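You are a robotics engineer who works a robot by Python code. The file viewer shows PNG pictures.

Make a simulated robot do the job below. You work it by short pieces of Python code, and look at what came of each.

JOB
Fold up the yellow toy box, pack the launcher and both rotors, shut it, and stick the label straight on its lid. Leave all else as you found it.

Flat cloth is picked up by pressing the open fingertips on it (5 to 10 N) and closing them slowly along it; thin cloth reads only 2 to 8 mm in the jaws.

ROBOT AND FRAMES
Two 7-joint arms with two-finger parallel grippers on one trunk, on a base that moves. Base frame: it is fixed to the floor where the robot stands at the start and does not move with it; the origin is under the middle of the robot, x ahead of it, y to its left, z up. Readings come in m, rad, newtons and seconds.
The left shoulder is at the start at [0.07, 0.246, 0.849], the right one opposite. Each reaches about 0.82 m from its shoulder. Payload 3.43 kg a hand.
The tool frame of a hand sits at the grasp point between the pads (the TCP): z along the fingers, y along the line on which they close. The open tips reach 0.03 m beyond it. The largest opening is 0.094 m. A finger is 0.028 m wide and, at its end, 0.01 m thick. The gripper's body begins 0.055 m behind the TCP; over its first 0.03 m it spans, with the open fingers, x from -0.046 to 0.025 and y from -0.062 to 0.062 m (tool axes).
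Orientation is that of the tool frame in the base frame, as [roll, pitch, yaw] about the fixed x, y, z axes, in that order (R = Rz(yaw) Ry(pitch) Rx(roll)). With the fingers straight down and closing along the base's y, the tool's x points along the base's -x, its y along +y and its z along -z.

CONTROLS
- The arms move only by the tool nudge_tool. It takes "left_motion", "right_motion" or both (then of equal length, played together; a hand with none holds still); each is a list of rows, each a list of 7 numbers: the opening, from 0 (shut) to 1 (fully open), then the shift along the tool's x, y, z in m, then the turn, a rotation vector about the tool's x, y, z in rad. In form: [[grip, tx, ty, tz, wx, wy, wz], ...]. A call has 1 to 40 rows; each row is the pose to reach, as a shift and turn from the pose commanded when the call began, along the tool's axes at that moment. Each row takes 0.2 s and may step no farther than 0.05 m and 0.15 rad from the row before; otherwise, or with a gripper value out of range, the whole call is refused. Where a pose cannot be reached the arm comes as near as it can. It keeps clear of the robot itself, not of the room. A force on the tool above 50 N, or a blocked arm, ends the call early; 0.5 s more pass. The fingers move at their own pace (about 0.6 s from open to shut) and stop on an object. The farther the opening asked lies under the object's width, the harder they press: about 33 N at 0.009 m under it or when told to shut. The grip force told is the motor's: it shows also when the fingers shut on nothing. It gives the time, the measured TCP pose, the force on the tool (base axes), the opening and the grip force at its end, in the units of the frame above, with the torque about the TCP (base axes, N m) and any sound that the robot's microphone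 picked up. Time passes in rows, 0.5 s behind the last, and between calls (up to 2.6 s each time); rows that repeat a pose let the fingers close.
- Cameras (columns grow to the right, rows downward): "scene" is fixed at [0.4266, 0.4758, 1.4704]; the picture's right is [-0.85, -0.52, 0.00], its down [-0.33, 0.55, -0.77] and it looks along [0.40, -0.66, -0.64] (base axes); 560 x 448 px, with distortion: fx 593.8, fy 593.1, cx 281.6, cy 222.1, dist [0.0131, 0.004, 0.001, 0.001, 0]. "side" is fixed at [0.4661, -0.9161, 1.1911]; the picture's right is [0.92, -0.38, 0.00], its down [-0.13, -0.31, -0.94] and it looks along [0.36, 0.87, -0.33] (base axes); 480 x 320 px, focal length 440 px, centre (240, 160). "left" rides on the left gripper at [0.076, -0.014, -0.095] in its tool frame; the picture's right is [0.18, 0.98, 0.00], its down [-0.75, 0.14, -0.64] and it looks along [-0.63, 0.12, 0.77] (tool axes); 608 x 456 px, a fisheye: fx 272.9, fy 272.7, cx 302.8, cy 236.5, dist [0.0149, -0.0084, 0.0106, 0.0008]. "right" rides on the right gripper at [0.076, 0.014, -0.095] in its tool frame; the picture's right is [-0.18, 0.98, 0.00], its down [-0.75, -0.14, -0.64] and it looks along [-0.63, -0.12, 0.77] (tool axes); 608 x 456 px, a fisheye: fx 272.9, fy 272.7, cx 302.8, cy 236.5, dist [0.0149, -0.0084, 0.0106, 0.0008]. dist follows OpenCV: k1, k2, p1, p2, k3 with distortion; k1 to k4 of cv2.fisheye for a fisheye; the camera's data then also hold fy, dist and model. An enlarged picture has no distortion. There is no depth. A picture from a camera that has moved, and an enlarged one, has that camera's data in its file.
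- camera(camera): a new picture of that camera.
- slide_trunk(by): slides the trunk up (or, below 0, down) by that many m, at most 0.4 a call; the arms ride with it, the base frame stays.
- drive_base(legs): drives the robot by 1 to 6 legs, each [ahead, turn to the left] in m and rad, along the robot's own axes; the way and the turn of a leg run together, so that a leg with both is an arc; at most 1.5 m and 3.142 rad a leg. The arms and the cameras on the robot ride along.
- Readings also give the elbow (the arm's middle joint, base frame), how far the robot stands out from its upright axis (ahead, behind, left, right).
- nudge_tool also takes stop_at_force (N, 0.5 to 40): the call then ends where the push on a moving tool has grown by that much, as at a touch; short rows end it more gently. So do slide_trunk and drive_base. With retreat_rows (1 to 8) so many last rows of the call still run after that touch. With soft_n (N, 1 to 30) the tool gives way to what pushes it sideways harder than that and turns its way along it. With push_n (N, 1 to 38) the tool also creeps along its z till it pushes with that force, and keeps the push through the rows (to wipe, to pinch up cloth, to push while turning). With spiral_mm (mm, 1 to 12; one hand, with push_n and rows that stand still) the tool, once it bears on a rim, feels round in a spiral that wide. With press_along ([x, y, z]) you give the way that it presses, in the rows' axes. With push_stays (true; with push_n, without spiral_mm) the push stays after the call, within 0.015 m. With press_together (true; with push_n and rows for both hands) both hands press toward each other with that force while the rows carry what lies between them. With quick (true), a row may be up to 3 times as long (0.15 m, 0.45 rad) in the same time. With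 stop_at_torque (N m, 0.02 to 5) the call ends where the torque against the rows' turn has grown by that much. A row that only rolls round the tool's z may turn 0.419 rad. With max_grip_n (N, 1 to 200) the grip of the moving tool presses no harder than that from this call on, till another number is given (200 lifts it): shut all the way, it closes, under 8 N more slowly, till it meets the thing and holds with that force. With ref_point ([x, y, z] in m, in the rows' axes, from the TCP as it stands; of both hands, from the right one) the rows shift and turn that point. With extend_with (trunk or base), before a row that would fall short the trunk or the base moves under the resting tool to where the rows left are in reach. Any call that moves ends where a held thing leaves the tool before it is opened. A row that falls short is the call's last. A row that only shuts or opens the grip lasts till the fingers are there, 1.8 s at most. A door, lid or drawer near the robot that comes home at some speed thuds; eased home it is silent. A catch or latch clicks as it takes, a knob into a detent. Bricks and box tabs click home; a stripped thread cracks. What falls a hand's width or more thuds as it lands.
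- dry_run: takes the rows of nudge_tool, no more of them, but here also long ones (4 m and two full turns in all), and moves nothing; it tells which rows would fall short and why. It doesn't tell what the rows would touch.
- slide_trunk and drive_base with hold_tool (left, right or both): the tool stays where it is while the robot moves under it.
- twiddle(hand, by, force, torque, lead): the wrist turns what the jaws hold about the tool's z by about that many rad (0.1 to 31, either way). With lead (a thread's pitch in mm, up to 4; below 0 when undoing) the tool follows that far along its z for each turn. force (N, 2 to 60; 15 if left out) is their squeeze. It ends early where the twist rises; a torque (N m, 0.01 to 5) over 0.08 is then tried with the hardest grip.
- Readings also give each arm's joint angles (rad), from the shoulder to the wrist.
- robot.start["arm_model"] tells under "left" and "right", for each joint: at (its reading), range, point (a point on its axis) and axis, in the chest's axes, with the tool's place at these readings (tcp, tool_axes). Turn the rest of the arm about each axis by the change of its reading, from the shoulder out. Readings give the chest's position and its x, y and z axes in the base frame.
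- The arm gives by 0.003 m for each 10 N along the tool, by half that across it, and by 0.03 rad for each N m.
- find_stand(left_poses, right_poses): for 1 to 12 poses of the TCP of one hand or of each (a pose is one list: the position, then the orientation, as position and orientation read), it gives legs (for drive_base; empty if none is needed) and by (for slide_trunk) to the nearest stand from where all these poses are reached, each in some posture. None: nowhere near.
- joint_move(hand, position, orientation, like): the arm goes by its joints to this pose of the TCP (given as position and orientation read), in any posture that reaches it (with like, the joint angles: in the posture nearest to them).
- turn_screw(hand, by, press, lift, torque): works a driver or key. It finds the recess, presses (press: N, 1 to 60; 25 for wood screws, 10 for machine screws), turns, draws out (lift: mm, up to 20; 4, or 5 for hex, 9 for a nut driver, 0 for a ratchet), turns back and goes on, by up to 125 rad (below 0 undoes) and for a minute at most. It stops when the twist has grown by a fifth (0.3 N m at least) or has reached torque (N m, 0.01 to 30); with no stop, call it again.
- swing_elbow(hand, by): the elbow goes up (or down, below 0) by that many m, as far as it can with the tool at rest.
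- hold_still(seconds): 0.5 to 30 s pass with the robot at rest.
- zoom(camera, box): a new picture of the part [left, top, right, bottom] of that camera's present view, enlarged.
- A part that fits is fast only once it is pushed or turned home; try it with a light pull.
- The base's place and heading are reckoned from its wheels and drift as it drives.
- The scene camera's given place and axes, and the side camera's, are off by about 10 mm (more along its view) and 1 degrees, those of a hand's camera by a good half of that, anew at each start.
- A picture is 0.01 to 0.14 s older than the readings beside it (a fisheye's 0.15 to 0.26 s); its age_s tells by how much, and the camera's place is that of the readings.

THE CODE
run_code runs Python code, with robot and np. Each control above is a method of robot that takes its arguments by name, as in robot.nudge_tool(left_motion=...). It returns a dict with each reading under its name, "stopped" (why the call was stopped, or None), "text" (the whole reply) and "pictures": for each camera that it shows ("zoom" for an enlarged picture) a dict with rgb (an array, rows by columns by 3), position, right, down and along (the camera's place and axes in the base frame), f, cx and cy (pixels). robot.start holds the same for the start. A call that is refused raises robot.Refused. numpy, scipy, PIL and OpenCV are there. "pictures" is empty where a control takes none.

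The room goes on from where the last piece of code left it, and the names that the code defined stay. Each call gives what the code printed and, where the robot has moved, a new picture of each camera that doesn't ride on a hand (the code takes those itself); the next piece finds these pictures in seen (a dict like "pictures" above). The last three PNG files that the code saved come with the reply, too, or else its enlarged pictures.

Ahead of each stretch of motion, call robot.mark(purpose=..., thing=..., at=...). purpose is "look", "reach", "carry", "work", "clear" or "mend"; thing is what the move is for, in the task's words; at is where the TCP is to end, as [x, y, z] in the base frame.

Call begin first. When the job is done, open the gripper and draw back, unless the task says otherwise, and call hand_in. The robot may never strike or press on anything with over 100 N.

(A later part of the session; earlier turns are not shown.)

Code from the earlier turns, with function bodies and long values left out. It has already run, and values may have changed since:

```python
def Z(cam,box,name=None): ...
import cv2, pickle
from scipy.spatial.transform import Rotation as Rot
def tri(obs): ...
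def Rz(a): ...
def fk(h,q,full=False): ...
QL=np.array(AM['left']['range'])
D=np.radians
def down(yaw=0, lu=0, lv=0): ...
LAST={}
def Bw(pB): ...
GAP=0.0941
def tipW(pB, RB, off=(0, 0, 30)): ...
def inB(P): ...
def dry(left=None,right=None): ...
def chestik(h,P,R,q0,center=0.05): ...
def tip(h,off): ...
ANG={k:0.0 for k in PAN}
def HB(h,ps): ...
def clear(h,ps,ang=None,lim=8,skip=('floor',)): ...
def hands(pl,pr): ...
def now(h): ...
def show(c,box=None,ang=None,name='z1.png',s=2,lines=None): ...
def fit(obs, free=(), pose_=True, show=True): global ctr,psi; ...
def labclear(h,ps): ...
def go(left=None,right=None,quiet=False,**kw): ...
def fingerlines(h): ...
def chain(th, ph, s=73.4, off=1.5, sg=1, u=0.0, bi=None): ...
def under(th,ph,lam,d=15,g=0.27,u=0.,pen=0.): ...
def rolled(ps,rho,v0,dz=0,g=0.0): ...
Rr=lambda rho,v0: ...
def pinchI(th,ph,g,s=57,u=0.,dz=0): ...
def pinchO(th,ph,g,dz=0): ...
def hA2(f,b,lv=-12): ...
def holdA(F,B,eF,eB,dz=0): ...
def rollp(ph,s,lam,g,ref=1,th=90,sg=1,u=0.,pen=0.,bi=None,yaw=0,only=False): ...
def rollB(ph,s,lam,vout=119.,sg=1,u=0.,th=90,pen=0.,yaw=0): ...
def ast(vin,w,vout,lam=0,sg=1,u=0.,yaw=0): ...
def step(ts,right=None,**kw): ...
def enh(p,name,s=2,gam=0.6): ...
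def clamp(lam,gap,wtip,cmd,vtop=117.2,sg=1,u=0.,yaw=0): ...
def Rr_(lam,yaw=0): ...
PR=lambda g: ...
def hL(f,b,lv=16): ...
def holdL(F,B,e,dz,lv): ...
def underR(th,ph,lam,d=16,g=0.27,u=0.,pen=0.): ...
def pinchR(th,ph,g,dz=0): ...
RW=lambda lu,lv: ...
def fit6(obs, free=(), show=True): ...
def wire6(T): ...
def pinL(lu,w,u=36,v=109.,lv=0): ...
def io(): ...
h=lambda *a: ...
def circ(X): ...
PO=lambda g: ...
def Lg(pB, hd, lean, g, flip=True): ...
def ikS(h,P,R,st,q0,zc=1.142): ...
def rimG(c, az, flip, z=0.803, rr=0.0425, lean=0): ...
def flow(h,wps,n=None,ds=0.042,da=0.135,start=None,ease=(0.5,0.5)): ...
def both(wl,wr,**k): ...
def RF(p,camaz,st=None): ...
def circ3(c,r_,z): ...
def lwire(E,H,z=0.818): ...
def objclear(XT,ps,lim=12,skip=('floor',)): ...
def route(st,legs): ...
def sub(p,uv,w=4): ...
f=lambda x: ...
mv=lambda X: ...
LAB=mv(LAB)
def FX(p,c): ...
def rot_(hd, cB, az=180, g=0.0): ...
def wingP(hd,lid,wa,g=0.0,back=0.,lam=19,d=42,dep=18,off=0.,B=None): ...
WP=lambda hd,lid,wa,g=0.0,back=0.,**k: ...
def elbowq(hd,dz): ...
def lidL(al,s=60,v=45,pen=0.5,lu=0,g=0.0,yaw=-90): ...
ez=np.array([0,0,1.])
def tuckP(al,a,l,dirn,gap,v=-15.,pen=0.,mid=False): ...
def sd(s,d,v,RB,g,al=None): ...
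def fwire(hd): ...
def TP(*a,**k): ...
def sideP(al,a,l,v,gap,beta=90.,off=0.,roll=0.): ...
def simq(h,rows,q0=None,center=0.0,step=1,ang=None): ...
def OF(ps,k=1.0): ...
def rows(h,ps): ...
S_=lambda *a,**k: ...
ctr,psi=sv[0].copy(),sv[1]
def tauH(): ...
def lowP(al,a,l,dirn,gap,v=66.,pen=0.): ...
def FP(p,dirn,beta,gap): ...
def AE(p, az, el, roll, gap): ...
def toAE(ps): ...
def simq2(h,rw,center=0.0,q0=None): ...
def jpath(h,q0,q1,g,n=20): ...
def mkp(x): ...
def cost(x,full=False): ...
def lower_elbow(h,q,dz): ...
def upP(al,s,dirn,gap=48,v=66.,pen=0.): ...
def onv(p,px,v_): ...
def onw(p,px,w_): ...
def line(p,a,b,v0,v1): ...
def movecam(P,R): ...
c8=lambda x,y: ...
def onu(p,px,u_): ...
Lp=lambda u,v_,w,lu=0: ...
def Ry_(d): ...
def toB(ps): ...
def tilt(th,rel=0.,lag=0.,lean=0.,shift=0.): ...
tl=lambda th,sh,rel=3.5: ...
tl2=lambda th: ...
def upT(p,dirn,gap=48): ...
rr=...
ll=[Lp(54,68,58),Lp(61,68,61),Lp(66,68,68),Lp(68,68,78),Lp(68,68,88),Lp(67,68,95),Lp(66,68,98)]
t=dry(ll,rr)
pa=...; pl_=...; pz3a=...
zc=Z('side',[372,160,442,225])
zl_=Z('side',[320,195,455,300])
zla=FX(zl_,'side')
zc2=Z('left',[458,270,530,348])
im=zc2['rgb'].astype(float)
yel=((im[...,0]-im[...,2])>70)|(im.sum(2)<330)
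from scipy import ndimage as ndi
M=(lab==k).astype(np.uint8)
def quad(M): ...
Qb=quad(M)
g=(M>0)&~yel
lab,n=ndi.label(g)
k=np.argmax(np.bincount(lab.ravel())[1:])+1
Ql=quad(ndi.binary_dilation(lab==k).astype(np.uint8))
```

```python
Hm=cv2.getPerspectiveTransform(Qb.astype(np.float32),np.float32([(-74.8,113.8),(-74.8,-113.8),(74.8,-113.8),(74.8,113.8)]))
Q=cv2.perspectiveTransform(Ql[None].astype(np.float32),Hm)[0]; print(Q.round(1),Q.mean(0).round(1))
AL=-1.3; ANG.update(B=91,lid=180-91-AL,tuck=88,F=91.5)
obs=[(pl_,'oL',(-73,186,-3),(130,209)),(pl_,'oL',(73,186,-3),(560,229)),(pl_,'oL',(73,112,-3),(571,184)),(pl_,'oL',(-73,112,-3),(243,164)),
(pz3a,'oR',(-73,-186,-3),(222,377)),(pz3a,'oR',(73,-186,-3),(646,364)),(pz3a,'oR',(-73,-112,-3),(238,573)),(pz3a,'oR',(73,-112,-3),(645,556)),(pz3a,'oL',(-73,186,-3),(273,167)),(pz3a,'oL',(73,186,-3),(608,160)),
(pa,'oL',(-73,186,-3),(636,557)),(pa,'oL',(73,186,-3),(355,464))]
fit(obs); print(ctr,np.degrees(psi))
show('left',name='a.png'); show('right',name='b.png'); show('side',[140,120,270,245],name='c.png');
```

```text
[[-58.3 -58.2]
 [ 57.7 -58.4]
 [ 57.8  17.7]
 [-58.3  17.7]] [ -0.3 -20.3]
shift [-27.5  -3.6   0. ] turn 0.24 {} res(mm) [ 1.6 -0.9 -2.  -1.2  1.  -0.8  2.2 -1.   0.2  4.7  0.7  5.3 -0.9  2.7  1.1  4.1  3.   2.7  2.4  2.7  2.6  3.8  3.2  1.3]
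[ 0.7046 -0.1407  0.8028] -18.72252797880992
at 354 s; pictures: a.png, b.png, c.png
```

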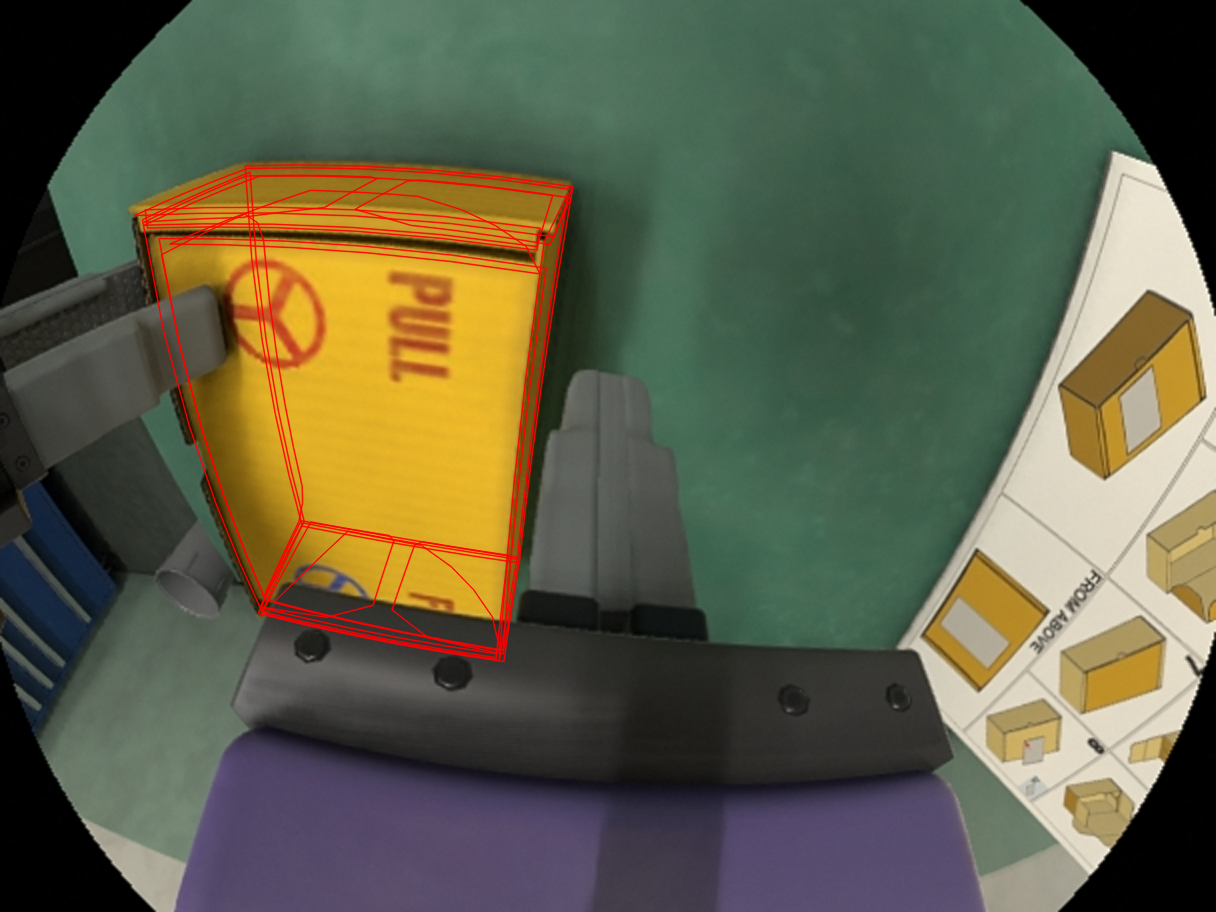

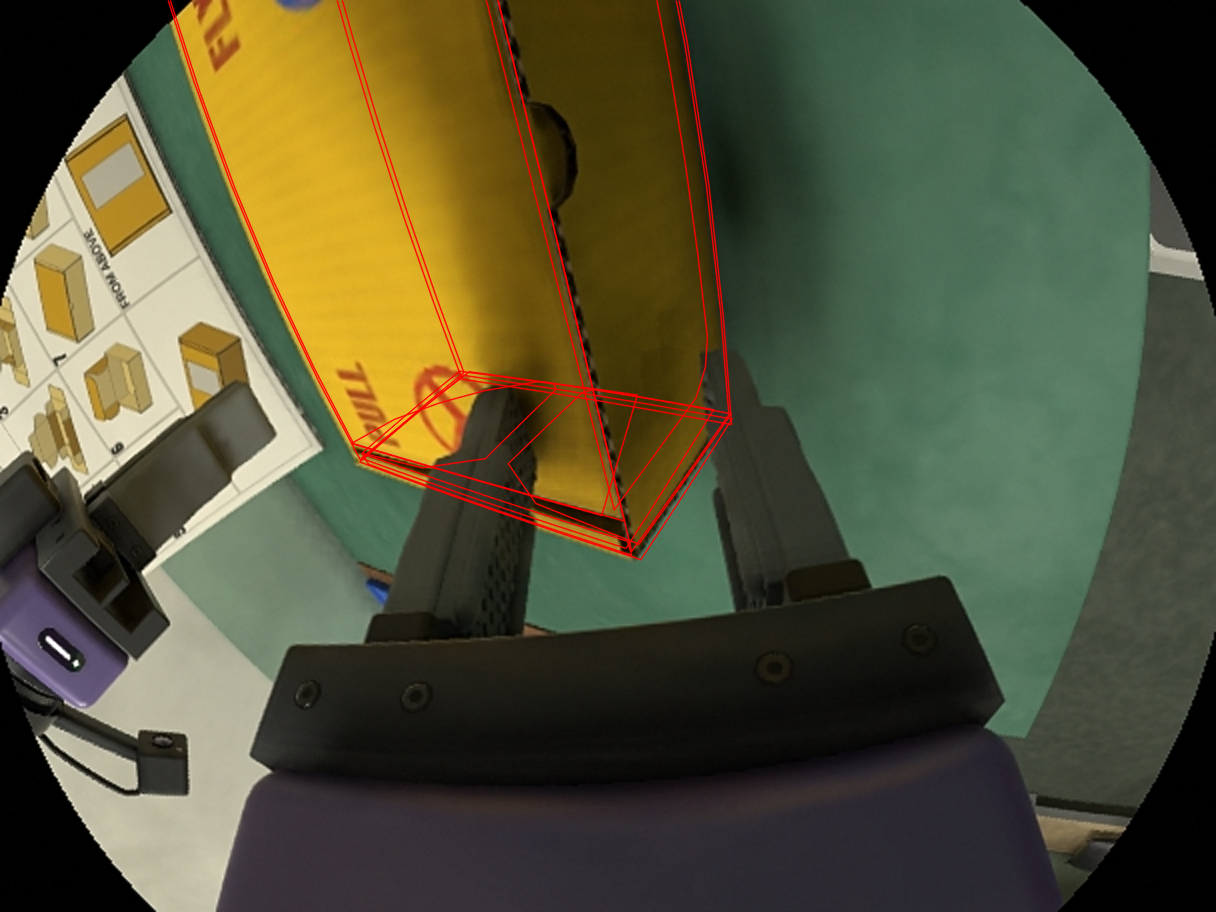

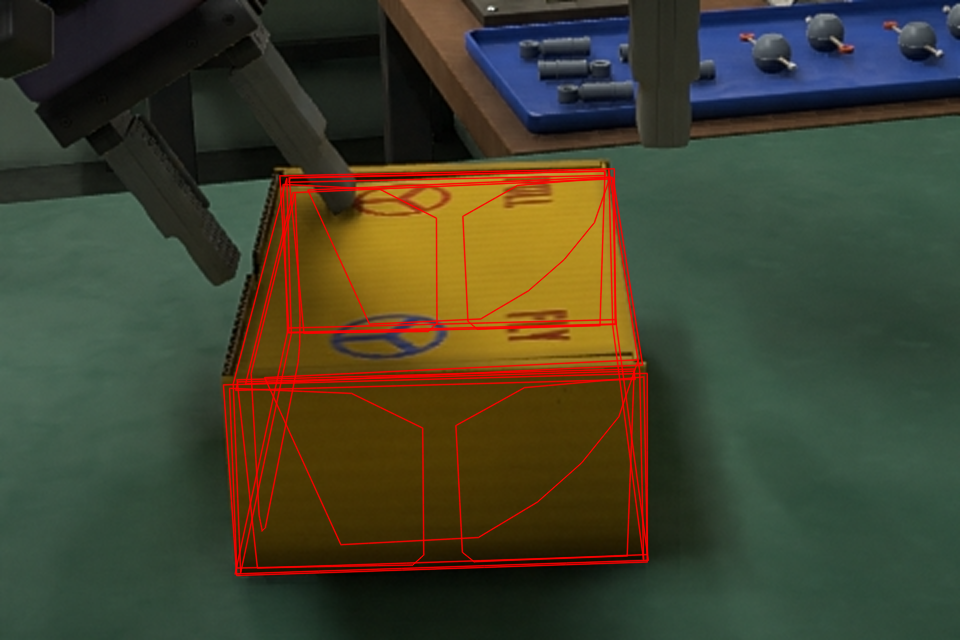

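```python
zs_=Z('scene',[265,85,375,175]); enh(zs_,'a.png',2,0.8); zsa=FX(zs_,'scene')
def wq(p,thr=None):
    im=p['rgb'].astype(float).sum(2); m=im>(thr or 0.72*np.percentile(im,99)); lab,n=ndi.label(ndi.binary_opening(m,iterations=1)); 
    return lab
def labquad(p,seed,frac=0.7):
    im=p['rgb'].astype(float).min(2); ref=im[seed[1]-2:seed[1]+3,seed[0]-2:seed[0]+3].max(); m=im>frac*ref; lab,n=ndi.label(m); M=ndi.binary_fill_holes(lab==lab[seed[1],seed[0]]).astype(np.uint8)
    return quad(M)
Q1=labquad(zla,(215,140)); print(Q1.round(1))
```

```text
[[359.2 135.3]
 [267.2  64. ]
 [ 63.2  90.3]
 [136.8 168.5]]
at 354 s; pictures: a.png
```

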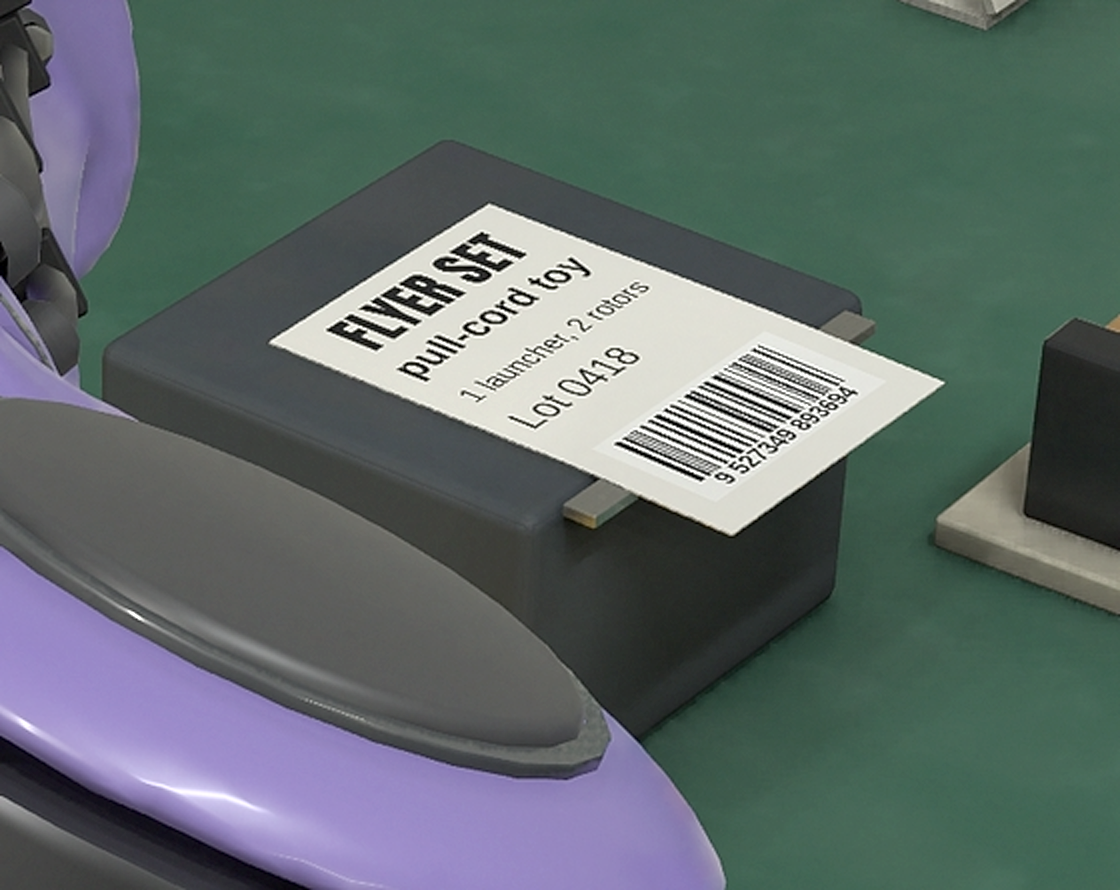

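```python
Q2=labquad(zsa,(345,170)); print(Q2.round(1))
def near(Q,p): return Q[np.argmin(np.linalg.norm(Q-np.array(p)/2,axis=1))]
cs=[((535,128),(270,341)),((719,271),(489,204)),((274,338),(944,382)),((127,181),(733,536))]
NL=[]
for a,b in cs:
    X,e=tri([(zla,[near(Q1,a)]),(zsa,[near(Q2,b)])]); NL.append(X); print(X.round(4),e)
NL=np.array(NL); print(LAB.round(4))
print('len',np.linalg.norm(NL[0]-NL[3]),np.linalg.norm(NL[1]-NL[2]),'wid',np.linalg.norm(NL[0]-NL[1]),np.linalg.norm(NL[3]-NL[2]))
la_=(NL[0]+NL[1]-NL[2]-NL[3])/2; print('heading',np.degrees(np.arctan2(la_[1],la_[0])),np.degrees(np.arctan2(*(NL[0]+NL[3]-NL[1]-NL[2])[[1,0]]))-90)
for nm,a,b in(('bar L',(197,152),(595,517)),('bar R',(403,356),(875,324))):
    X,e=tri([(zla,[np.array(a)/2]),(zsa,[np.array(b)/2])]); print(nm,X.round(4),e,((X-NL[3])@la_/np.linalg.norm(la_)).round(4))
print(inB(NL).round(1))
```

```text
[[134.7 170.2]
 [367.3 265.4]
 [472.7 190.1]
 [244.3 101.7]]
[ 0.9369 -0.4496  0.8761] [0.0005, 0.0005]
[ 0.926  -0.5241  0.8759] [0.0004, 0.0004]
[ 0.8129 -0.507   0.8754] [0.0011, 0.0011]
[ 0.8236 -0.4322  0.8758] [0.0011, 0.0011]
[[ 0.9371 -0.4544  0.8754]
 [ 0.9253 -0.5288  0.8758]
 [ 0.8125 -0.5118  0.8748]
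 [ 0.8235 -0.4366  0.8746]]
len 0.11463703146739658 0.11441873269685875 wid 0.0753224768091636 0.07563919878255
heading -8.666225284798683 -8.173347988518174
bar L [ 0.8499 -0.4245  0.8748] [0.0009, 0.0009] 0.0249
bar R [ 0.8359 -0.5231  0.8739] [0.0008, 0.0008] 0.0259
[[ 319.1 -218.    73.3]
 [ 332.8 -292.1   73.1]
 [ 220.2 -312.2   72.6]
 [ 206.2 -237.9   73. ]]
at 354 s; pictures: none, as the robot has not moved
```

```python
LAB0=LAB.copy(); LAB=(NL+LAB0)/2; LAB[:,2]=0.8755; N0=(LAB[2]+LAB[3])/2; lh=D(-8.6); lav=np.array([np.cos(lh),np.sin(lh),0]); lnv=np.array([-np.sin(lh),np.cos(lh),0])
def LG(d,dz,el,gap,dv=0.):
    R=Rz(lh)@down(90,-(90-el),0); return (N0+(d*lav+dv*lnv+dz*ez)/1000-R[:,2]*0.03,R,gap/GAP/1000)
print(toAE(now('right')))
wp=[AE((-66,70,85),0,58,0,48)+(0.02,),AE((-40,0,125),2,46,0,42),AE((60,-170,122),6,26,0,34),LG(-70,18,14,30),LG(-28,4,10,28)+(0.025,)]
rw=flow('right',wp); print(len(rw)); q=simq('right',rw+[LG(15,0,9,28)],step=2,center=0.002); t=dry(right=rw+[LG(15,0,9,28)])
print([clear('right',r_,lim=20) for r_ in rw]); print([hands(now('left'),r_) for r_ in rw]); print([labclear('right',r_) for r_ in rw[-4:]])
H=HB('right',LG(15,0,9,28)); print({k:round(X[:,2].min()+2.8) for k,X in H.items()}, {k:Bw(X).mean(0).round(3) for k,X in H.items() if k in('cam','wrist')})
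```

```text
(array([-64.,  73.,  59.]), 0, 59, 1)
15
0 [ 1.75 -0.02  1.2   1.78 -1.51 -1.62  0.9 ] 0.0 dq 0.03 el [-130. -236.  383.] wr [-178.   72.  257.]
2 [ 1.87  0.08  1.2   1.96 -1.55 -1.67  0.98] 0.0 dq 0.14 el [-133. -265.  417.] wr [-192.   37.  284.]
4 [ 1.94  0.33  1.07  2.19 -1.82 -1.66  1.01] 0.0 dq 0.15 el [-140. -339.  429.] wr [-187.  -46.  272.]
6 [ 1.95  0.58  0.91  2.29 -2.19 -1.56  0.95] 0.0 dq 0.2 el [-159. -410.  419.] wr [-164. -122.  246.]
8 [ 1.97  0.8   0.73  2.27 -2.61 -1.38  0.87] 0.0 dq 0.21 el [-191. -468.  406.] wr [-134. -197.  216.]
10 [ 1.86  1.08  0.72  2.13 -2.86 -1.07  0.76] 0.0711 dq 0.17 el [-241. -524.  365.] wr [ -97. -284.  179.]
12 [ 0.07  0.91  2.57  1.99 -2.86 -0.64 -0.32] 0.175 dq 0.95 el [-357. -506.  154.] wr [-102. -294.  103.]
14 [ 0.06  0.71  2.57  1.87 -2.86 -0.54 -0.57] 0.2256 dq 0.1 el [-359. -463.  114.] wr [ -96. -260.   69.]
15 [ 0.2   0.56  2.57  1.67 -2.86 -0.43 -0.8 ] 0.203 dq 0.23 el [-328. -424.   98.] wr [ -46. -246.   59.]
DRY 16 every row is in reach
[{'tip+:F': 13.3, 'tip-:lid': 8.5, 'tip+:tuck': 18.2, 'tip-:wL': 16.9, 'tip-:iL': 20.0}, {'tip+:F': 13.1, 'tip+:lid': 19.2, 'tip+:tuck': 18.1}, {}, {}, {}, {}, {}, {}, {}, {}, {}, {}, {}, {}, {}]
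[102.5, 102.2, 85.6, 76.4, 88.9, 111.3, 134.8, 159.8, 189.4, 222.7, 258.2, 286.4, 294.4, 292.7, 290.8]
[84.0, 66.0, 43.0, 31.0]
{'tip+': 52, 'fin+': 50, 'tip-': 89, 'fin-': 93, 'body': 33, 'block': 74, 'cam': 64, 'wrist': 51} {'cam': array([ 0.682, -0.521,  0.884]), 'wrist': array([ 0.632, -0.444,  0.908])}
at 354 s; pictures: scene, side
```

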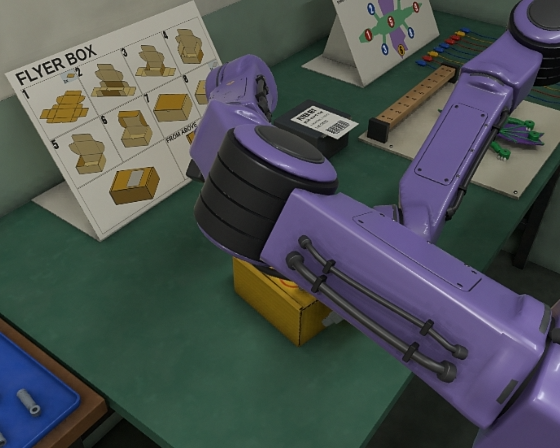

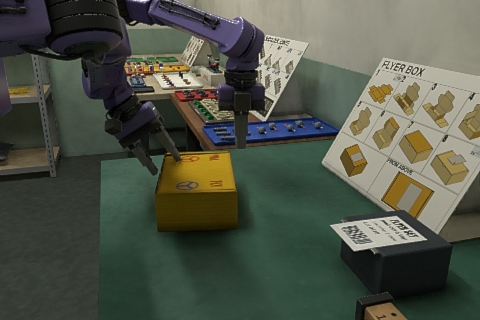

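```python
Rc=np.array(LAST['chest axes']).T; C=np.array(LAST['chest position'])
def manifold(h,ps,n=60,seed=1):
    rg=np.random.default_rng(seed); out=[]
    for k in range(n):
        q,e=chestik(h,ps[0],ps[1],rg.uniform(QL[:,0],QL[:,1]),center=0)
        if e<5e-4: out.append((q,inB(Rc@fk(h,q,True)[2][3]+C)))
    return sorted(out,key=lambda x:(np.sign(x[0][5]),x[1][2]))
for nm,ps in(('pinch',LG(15,0,9,28)),('pre',LG(-70,18,14,30)),('place',AE((-43,-20,95),0,14,0,0))):
    print(nm); last=None
    for q,el in manifold('right',ps,120):
        if last is None or np.abs(q-last).max()>0.25: print('  ',q.round(2),el.round(0)); last=q
print(inB(C))
```

```text
pinch
   [ 0.39 -0.4  -2.57  1.55 -2.3  -0.78 -2.56] [-295. -184.   98.]
   [ 0.39  0.69  2.56  1.55  2.86 -0.4  -0.28] [-289. -454.  136.]
   [ 0.57  0.84  2.26  1.55  2.71 -0.49  0.15] [-268. -480.  175.]
   [ 0.81  0.93  1.91  1.55  2.66 -0.6   0.46] [-247. -493.  214.]
   [ 1.29  0.93  1.27  1.55  2.7  -0.77  0.87] [-211. -491.  280.]
   [ 1.74  0.7   0.59  1.55  2.86 -1.    1.34] [-167. -446.  356.]
   [ 1.74 -0.4  -0.58  1.55 -2.71 -1.31  2.57] [-148. -171.  364.]
   [ 1.85 -0.18 -0.33  1.55 -2.85 -1.31  2.33] [-134. -225.  395.]
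   [ 0.39 -0.4  -2.57  1.55  0.44  0.78  0.18] [-295. -184.   98.]
   [ 0.4   0.71  2.53  1.55 -0.51  0.41  2.71] [-286. -458.  140.]
   [ 0.54  0.82  2.3   1.55 -0.67  0.48  3.  ] [-271. -478.  170.]
   [ 0.79  0.92  1.94  1.55 -0.78  0.59 -3.  ] [-249. -493.  211.]
   [ 1.38  0.91  1.14  1.55 -0.84  0.81 -2.61] [-204. -487.  293.]
   [ 1.73  0.71  0.6   1.55 -0.81  0.99 -2.34] [-168. -447.  355.]
   [ 1.74 -0.4  -0.58  1.55 -0.3   1.31 -1.31] [-148. -171.  364.]
   [ 1.9   0.02 -0.14  1.55 -0.56  1.28 -1.73] [-130. -278.  408.]
pre
   [ 1.98 -0.4  -0.45  1.95 -2.77 -1.49  2.59] [-162. -169.  424.]
   [ 0.52  1.16  2.18  1.95 -0.56  0.7   3.  ] [-310. -539.  231.]
   [ 1.34  1.21  1.24  1.95 -0.69  0.83 -2.92] [-269. -541.  303.]
   [ 1.98  0.91  0.43  1.95 -0.77  1.04 -2.52] [-214. -497.  392.]
   [ 1.98 -0.4  -0.45  1.95 -0.49  1.49 -1.41] [-162. -169.  424.]
   [ 2.13  0.49  0.09  1.95 -0.75  1.24 -2.17] [-170. -406.  453.]
   [ 2.1  -0.02 -0.2   1.95 -0.64  1.42 -1.76] [-150. -269.  464.]
place
   [-0.06  0.12  2.17  2.09  2.44 -1.44 -0.11] [-413. -301.   51.]
   [-0.29 -0.06  2.31  2.09  2.2  -1.15 -0.32] [-478. -256.   60.]
   [ 0.18  0.25  2.    2.09  2.7  -1.71  0.13] [-345. -332.   62.]
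   [-0.56 -0.34  2.43  2.09  1.91 -0.75 -0.55] [-545. -187.  104.]
   [ 0.82  0.37  1.51  2.09 -2.86 -2.26  0.81] [-204. -352.  149.]
   [ 1.09  0.33  1.3   2.09 -2.52 -2.43  1.14] [-161. -337.  203.]
   [ 1.51  0.14  0.99  2.09 -2.03 -2.5   1.62] [-124. -284.  308.]
   [ 1.83 -0.11  0.81  2.09 -1.8  -2.29  1.82] [-137. -214.  395.]
   [ 2.1  -0.4   0.7   2.09 -1.7  -1.96  1.9 ] [-189. -142.  454.]
   [ 1.16  0.31  1.25  2.09 -1.2   2.46  2.46] [-152. -331.  220.]
   [ 1.82 -0.11  0.81  2.09 -0.34  2.3  -3.  ] [-136. -216.  393.]
   [ 2.05 -0.35  0.71  2.09  0.08  2.03 -2.6 ] [-177. -155.  446.]
[-502.0617  -50.7605  341.6   ]
at 354 s; pictures: none, as the robot has not moved
```

```python
def ikl(h,P,R,q0,it=25,soft=0.25,gain=0.06):
    q=np.array(q0,float)
    for k in range(it):
        p,r_,pts,axs=fk(h,q,True); e=np.r_[P-p,0.3*Rot.from_matrix(R@r_.T).as_rotvec()]; J=np.r_[np.cross(axs,p-pts).T,0.3*axs.T]
        w=np.ones(7)
        for _ in range(3):
            Jw=J*w; Ji=Jw.T@np.linalg.inv(Jw@Jw.T+1e-5*np.eye(6)); dq=Ji@e
            if k<6:
                g=np.maximum(QL[:,0]+soft-q,0)-np.maximum(q-QL[:,1]+soft,0); dq+=w*((np.eye(7)-Ji@Jw)@(gain*g/soft))
            bad=((q+dq<QL[:,0])|(q+dq>QL[:,1]))&(w>0)
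            if not bad.any(): break
            w[bad]=0
        s=np.abs(dq).max(); q=np.clip(q+dq*min(1,0.2/max(s,1e-9)),QL[:,0],QL[:,1])
    return q,np.linalg.norm(e)
def sim3(h,rw,q0=None,step=3):
    q=np.array(LAST[h+'_joint angles'] if q0 is None else q0); m=0
    for i,r_ in enumerate(rw):
        q2,e=ikl(h,Rc.T@(r_[0]-C),Rc.T@r_[1],q); m=max(m,np.abs(q2-q).max()); q=q2
        if i%step==0 or i==len(rw)-1: print('  ',i,q.round(2),round(e,4),round(m,2),inB(Rc@fk(h,q,True)[2][3]+C).round(0)); m=0
    return q
def LG(d,dz,el,gap,dv=0.,yw=None):
    yw=YW if yw is None else yw
    R=Rz(lh)@Ry_(el)@Rz(D(yw))@down(90,-90,0); return (N0+(d*lav+dv*lnv+dz*ez)/1000-R[:,2]*0.03,R,gap/GAP/1000)
for YW in (0,-15,-25):
    wp=[AE((-66,70,85),0,58,0,48)+(0.02,),AE((-25,10,122),YW*0.4,46,0,42),AE((85,-160,122),YW*0.9,26,0,34),LG(-55,16,14,30,dv=12-YW*0.5),LG(-26,4,10,28,dv=-YW*0.3)+(0.025,)]
    rw=flow('right',wp); print(YW,len(rw),min(hands(now('left'),r_) for r_ in rw)); sim3('right',rw+[LG(14,0,9,28)])
```

```text
0 14 60.9
   0 [ 1.75 -0.02  1.2   1.78 -1.51 -1.62  0.9 ] 0.0 0.03 [-130. -236.  383.]
   3 [ 1.9   0.19  1.13  2.03 -1.69 -1.68  1.  ] 0.0 0.12 [-134. -298.  424.]
   6 [ 1.92  0.51  0.93  2.16 -2.14 -1.58  0.97] 0.0 0.17 [-150. -391.  416.]
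   9 [ 1.95  0.81  0.67  2.11 -2.78 -1.25  0.92] 0.0 0.27 [-193. -472.  399.]
   12 [ 1.95  0.81  0.65  1.94 -2.78 -1.16  0.89] 0.0883 0.08 [-193. -472.  399.]
   14 [ 1.95  0.81  0.65  1.87 -2.78 -1.09  0.89] 0.1115 0.05 [-193. -472.  399.]
-15 14 59.9
   0 [ 1.75 -0.02  1.2   1.78 -1.51 -1.62  0.9 ] 0.0 0.03 [-130. -236.  383.]
   3 [ 1.92  0.12  1.13  1.97 -1.58 -1.74  1.11] 0.0 0.1 [-136. -278.  429.]
   6 [ 1.95  0.34  0.93  2.07 -1.88 -1.74  1.18] 0.0 0.11 [-141. -345.  430.]
   9 [ 1.96  0.57  0.67  2.05 -2.38 -1.59  1.16] 0.0 0.23 [-159. -411.  417.]
   12 [ 1.89  0.56  0.44  1.8  -2.82 -1.41  1.33] 0.0 0.23 [-154. -412.  397.]
   14 [ 1.84  0.38  0.36  1.56 -2.8  -1.3   1.45] 0.0 0.18 [-135. -366.  387.]
-25 14 59.8
   0 [ 1.75 -0.02  1.2   1.78 -1.51 -1.62  0.9 ] 0.0 0.03 [-130. -236.  383.]
   3 [ 1.93  0.07  1.13  1.92 -1.49 -1.77  1.16] 0.0 0.12 [-138. -261.  432.]
   6 [ 1.97  0.23  0.93  1.99 -1.7  -1.82  1.29] 0.0 0.08 [-139. -313.  438.]
   9 [ 1.96  0.41  0.69  1.97 -2.09 -1.75  1.3 ] 0.0 0.2 [-145. -367.  425.]
   12 [ 1.85  0.45  0.5   1.75 -2.52 -1.59  1.34] 0.0 0.2 [-141. -382.  391.]
   14 [ 1.77  0.37  0.5   1.5  -2.57 -1.44  1.32] 0.0 0.19 [-131. -359.  370.]
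at 354 s; pictures: none, as the robot has not moved
```

```python
YW=-21
def PLc(u,v_,w,el,gap=0.,yaw=0.):
    RB=Rz(D(yaw))@Ry_(el)@Rz(D(YW))@down(90,-90,0); return (*tipW((u,v_,w),RB),gap/GAP/1000)
wp=[AE((-66,70,85),0,58,0,48)+(0.02,),AE((-35,5,122),YW*0.3,46,0,42),AE((85,-165,122),YW*0.7,26,0,34),LG(-55,16,14,30,dv=12-YW*0.5),LG(-24,3,10,28,dv=-YW*0.35)+(0.025,)]
rw=flow('right',wp); print(len(rw),min(hands(now('left'),r_) for r_ in rw),[clear('right',r_,lim=25) for r_ in rw[2:]+[LG(13,0,9,28)]]); q=sim3('right',rw+[LG(13,0,9,28)]); dry(right=rw+[LG(13,0,9,28)])
st=LG(13,0,9,0); r2=flow('right',[LG(10,25,16,0),LG(-20,60,16,0),PLc(60,-170,140,15,yaw=4),PLc(-45,-20,125,14),PLc(-45,-20,95,14)],start=st); sim3('right',r2,q); print([clear('right',r_,lim=25) for r_ in r2])
```

```text
14 71.5 [{'tip+:F': 19.4, 'tip+:lid': 21.6, 'tip+:tuck': 22.5}, {}, {}, {}, {}, {}, {}, {}, {}, {}, {}, {}, {}]
   0 [ 1.75 -0.02  1.2   1.78 -1.51 -1.62  0.9 ] 0.0 0.03 [-130. -236.  383.]
   3 [ 1.94  0.13  1.12  2.01 -1.56 -1.76  1.15] 0.0 0.12 [-137. -279.  434.]
   6 [ 1.97  0.34  0.92  2.09 -1.85 -1.76  1.21] 0.0 0.11 [-142. -344.  434.]
   9 [ 1.96  0.53  0.68  2.03 -2.28 -1.65  1.19] 0.0 0.19 [-154. -400.  418.]
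   12 [ 1.84  0.53  0.52  1.77 -2.66 -1.52  1.29] 0.0 0.19 [-148. -403.  385.]
   14 [ 1.78  0.41  0.49  1.54 -2.69 -1.39  1.32] 0.0 0.17 [-135. -373.  372.]
DRY 15 every row is in reach
   0 [ 1.85  0.42  0.47  1.59 -2.64 -1.32  1.25] 0.0 0.08 [-139. -374.  392.]
   3 [ 2.09  0.51  0.46  1.94 -2.47 -1.45  1.18] 0.0 0.15 [-166. -403.  448.]
   6 [ 1.99  0.38  0.69  2.11 -2.05 -1.99  1.42] 0.0 0.19 [-145. -360.  433.]
   9 [ 1.87  0.03  0.9   2.04 -1.46 -2.49  1.82] 0.0 0.22 [-132. -255.  409.]
   12 [ 1.82 -0.26  0.92  1.84 -1.16 -2.62  2.02] 0.0 0.18 [-151. -173.  391.]
   13 [ 1.74 -0.26  0.89  1.8  -1.2  -2.64  2.04] 0.0 0.07 [-149. -171.  370.]
[{}, {}, {}, {}, {}, {}, {}, {}, {}, {}, {}, {}, {}, {'tip+:F': 18.4, 'fin+:F': 13.4, 'tip+:lid': 12.4, 'fin+:lid': 12.7, 'tip-:lid': 22.0, 'tip+:tuck': 19.5, 'fin+:tuck': 14.6}]
at 354 s; pictures: scene, side
```

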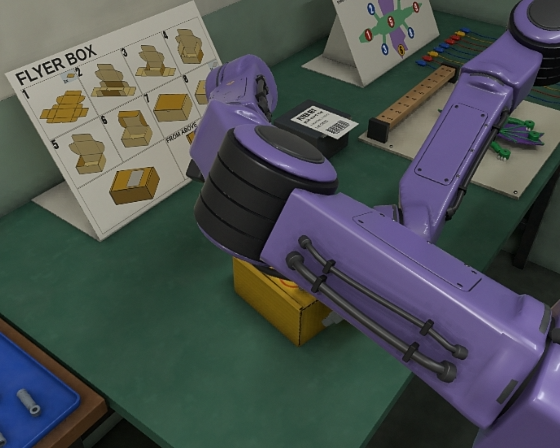

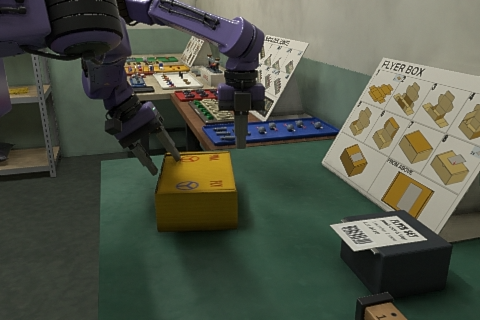

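```python
for YW in (-21,-16):
    wp=[AE((-66,70,85),0,58,0,48)+(0.02,),AE((-35,5,122),YW*0.3,46,0,42),AE((85,-165,122),YW*0.7,26,0,34),LG(-55,16,14,30,dv=12-YW*0.5),LG(-24,3,10,28,dv=-YW*0.35)+(0.025,)]
    rw=flow('right',wp); st=LG(13,0,9,0)
    r2=flow('right',[LG(10,25,16,0),LG(-20,60,16,0),PLc(60,-170,140,15,yaw=4),PLc(-45,-20,125,14),PLc(-45,-20,95,14)],start=st)
    r3=[PLc(-45,-20,86,8),PLc(-70,-20,88,8,10),PLc(-95,-25,100,12,20)]
    print(YW); dry(right=rw+[LG(13,0,9,28)]+r2+r3); q=sim3('right',rw+[LG(13,0,9,28)]+r2+r3,step=7)
```

```text
-21
DRY 32 every row is in reach
   0 [ 1.75 -0.02  1.2   1.78 -1.51 -1.62  0.9 ] 0.0 0.03 [-130. -236.  383.]
   7 [ 1.97  0.4   0.85  2.08 -1.96 -1.75  1.22] 0.0 0.12 [-145. -363.  430.]
   14 [ 1.78  0.41  0.49  1.54 -2.69 -1.39  1.32] 0.0 0.19 [-135. -373.  372.]
   21 [ 1.99  0.38  0.69  2.11 -2.05 -1.99  1.42] 0.0 0.19 [-145. -360.  433.]
   28 [ 1.74 -0.26  0.89  1.8  -1.2  -2.64  2.04] 0.0 0.22 [-149. -171.  370.]
   31 [ 1.83 -0.4   0.87  1.89 -0.9  -2.76  2.34] 0.0 0.2 [-170. -137.  389.]
-16
DRY 32 every row is in reach
   0 [ 1.75 -0.02  1.2   1.78 -1.51 -1.62  0.9 ] 0.0 0.03 [-130. -236.  383.]
   7 [ 1.96  0.45  0.85  2.11 -2.05 -1.7   1.16] 0.0 0.13 [-148. -376.  426.]
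   14 [ 1.83  0.39  0.4   1.56 -2.79 -1.32  1.41] 0.0 0.21 [-136. -370.  384.]
   21 [ 2.11  0.3   0.55  2.16 -2.14 -1.82  1.47] 0.0 0.17 [-154. -342.  465.]
   28 [ 1.79 -0.25  0.86  1.88 -1.34 -2.5   1.97] 0.0 0.2 [-149. -175.  383.]
   31 [ 1.84 -0.37  0.86  1.96 -1.04 -2.7   2.29] 0.0 0.17 [-166. -145.  393.]
at 354 s; pictures: scene, side
```

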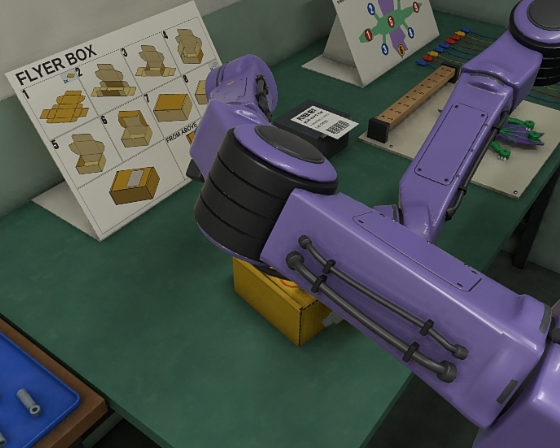

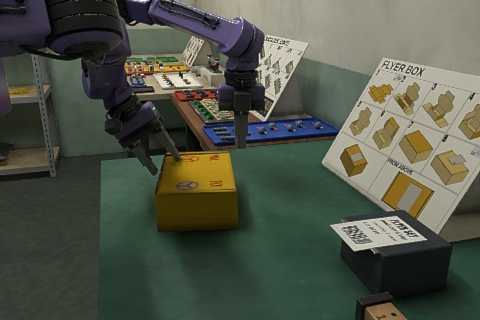

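```python
YW=-18
wp=[AE((-66,71,85),0,58,0,48)+(0.02,),AE((-35,5,122),YW*0.3,46,0,42),AE((85,-165,122),YW*0.7,26,0,34),LG(-55,16,14,30,dv=12-YW*0.5),LG(-20,3,10,28,dv=-YW*0.33)+(0.025,)]
rw=flow('right',wp); t=dry(right=rw)
if 'every row' in t:
    robot.mark(purpose="reach",thing="label",at=LG(13,0,9,28)[0].tolist())
    r=go(right=rw); print(inB(LAST['right_elbow']).round(0))
    LW_=[LAB[[0,1,2,3,0]]]
    pa=show('right',name='a.png',lines=LW_+fwire('right')); pb=show('side',[140,150,460,310],name='b.png',lines=LW_+fwire('right')); pc=show('scene',[265,85,425,215],name='c.png',lines=LW_+fwire('right'))
```

```text
DRY 14 every row is in reach
 >> None | stops so far: 2, the hardest at 54 N
 l tcp [ 96.3  71.3 127.5] err [ 2.5  0.1 -0.5] 0.008 F [ 0.2 -0.2 -0.2] T [-0.01  0.04  0.02] gap 0.0 25.4 q [ 1.8  0.2  1.1  1.1 -0.7 -1.6 -0.4]
 r tcp [ 163.4 -272.    82.4] err [-0.5 -1.2  1.7] 0.013 F [0.9 0.3 0.7] T [-0.    0.01 -0.01] gap 0.0282 0.0 q [ 1.8  0.5  0.5  1.7 -2.8 -1.5  1.3]
[-148. -406.  379.]
at 358 s; pictures: scene, side, a.png, b.png, c.png
```

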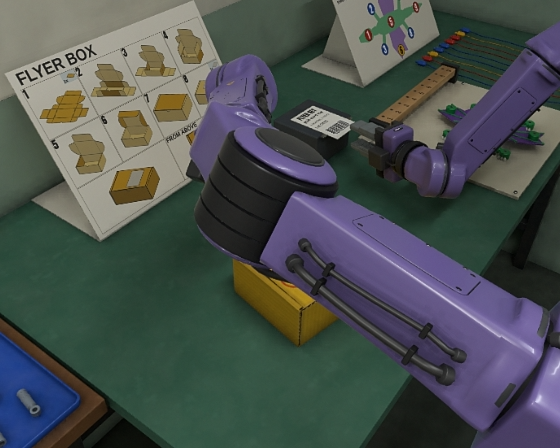

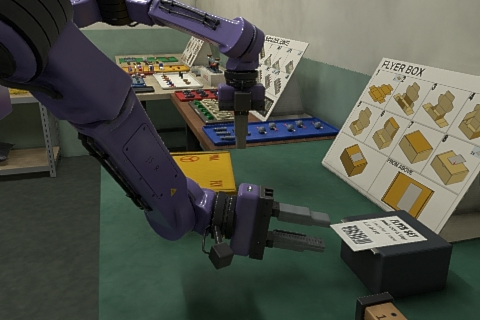

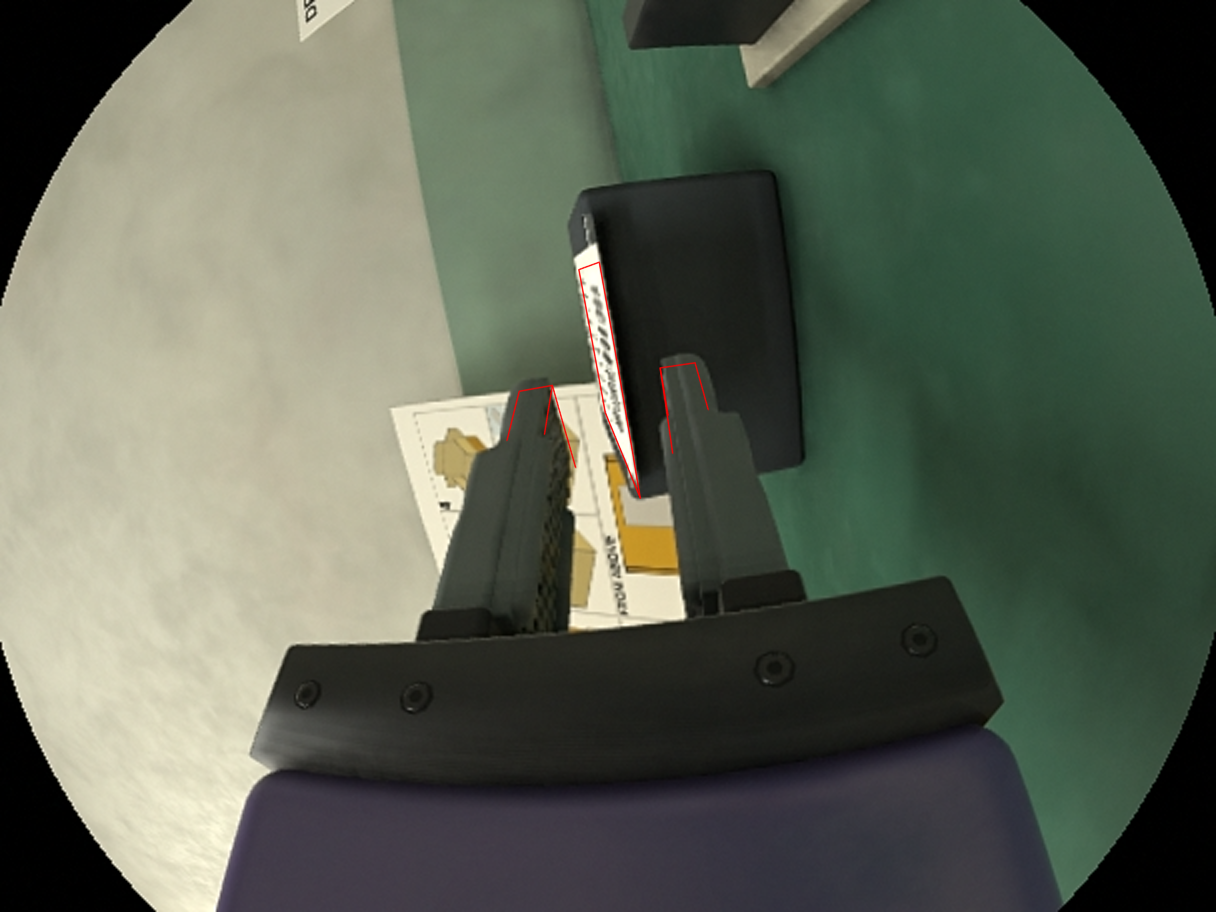

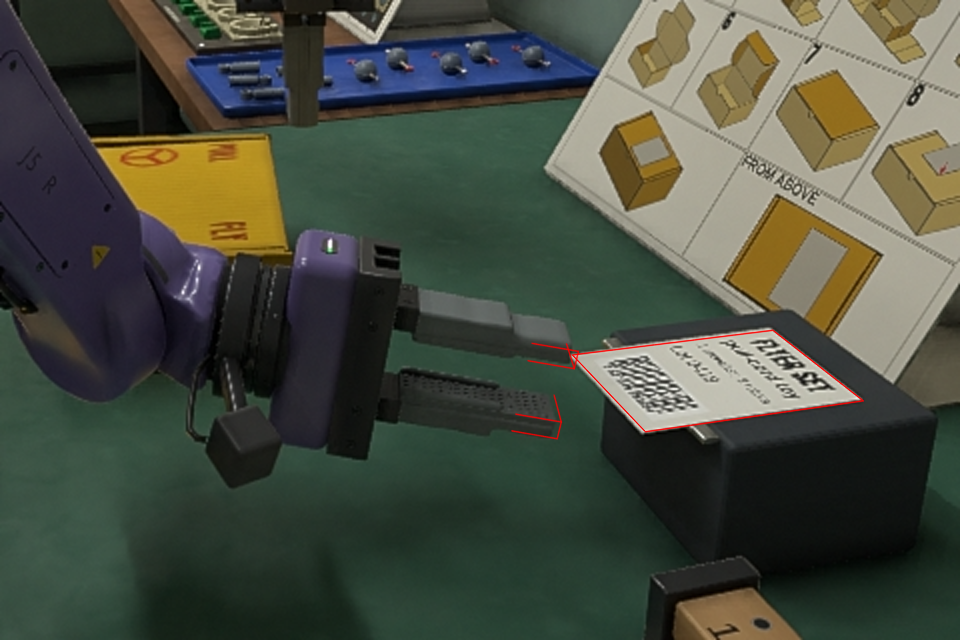

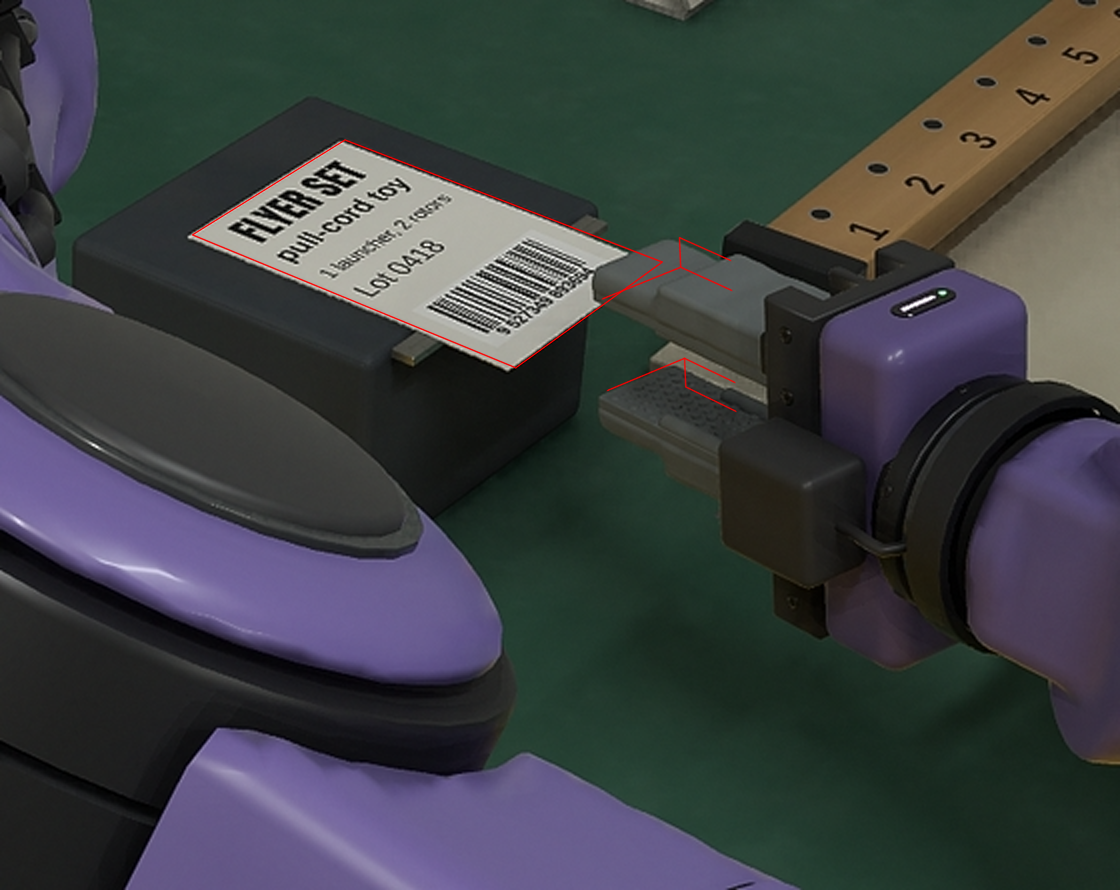

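```python
rw=[LG(-12,2,10,28,dv=4),LG(-1,1,9.5,26,dv=2),LG(8,0.3,9,22),LG(13,0,9,12),LG(13,0,9,0),LG(13,0,9,0),LG(13,0,9,0)]
t=dry(right=rw)
if 'every row' in t:
    r=go(right=rw,max_grip_n=200)
    pa=show('right',name='a.png',lines=[]); pb=show('side',[290,180,440,290],name='b.png',lines=[]); pc=show('scene',[280,90,390,180],name='c.png',lines=[])
```

```text
DRY 7 every row is in reach
 >> None | stops so far: 2, the hardest at 54 N
 l tcp [ 96.3  71.4 127.6] err [ 2.5  0.2 -0.4] 0.008 F [ 0.1 -1.   0.3] T [-0.    0.03  0.  ] gap 0.0 26.3 q [ 1.8  0.2  1.1  1.1 -0.7 -1.6 -0.4]
 r tcp [ 197.  -271.8   81.2] err [-0.3 -1.   4. ] 0.014 F [ 0.3 -0.8  0.6] T [ 0.12 -0.03  0.23] gap 0.0001 31.3 q [ 1.8  0.4  0.4  1.6 -2.7 -1.4  1.4]
at 360 s; pictures: scene, side, a.png, b.png, c.png
```

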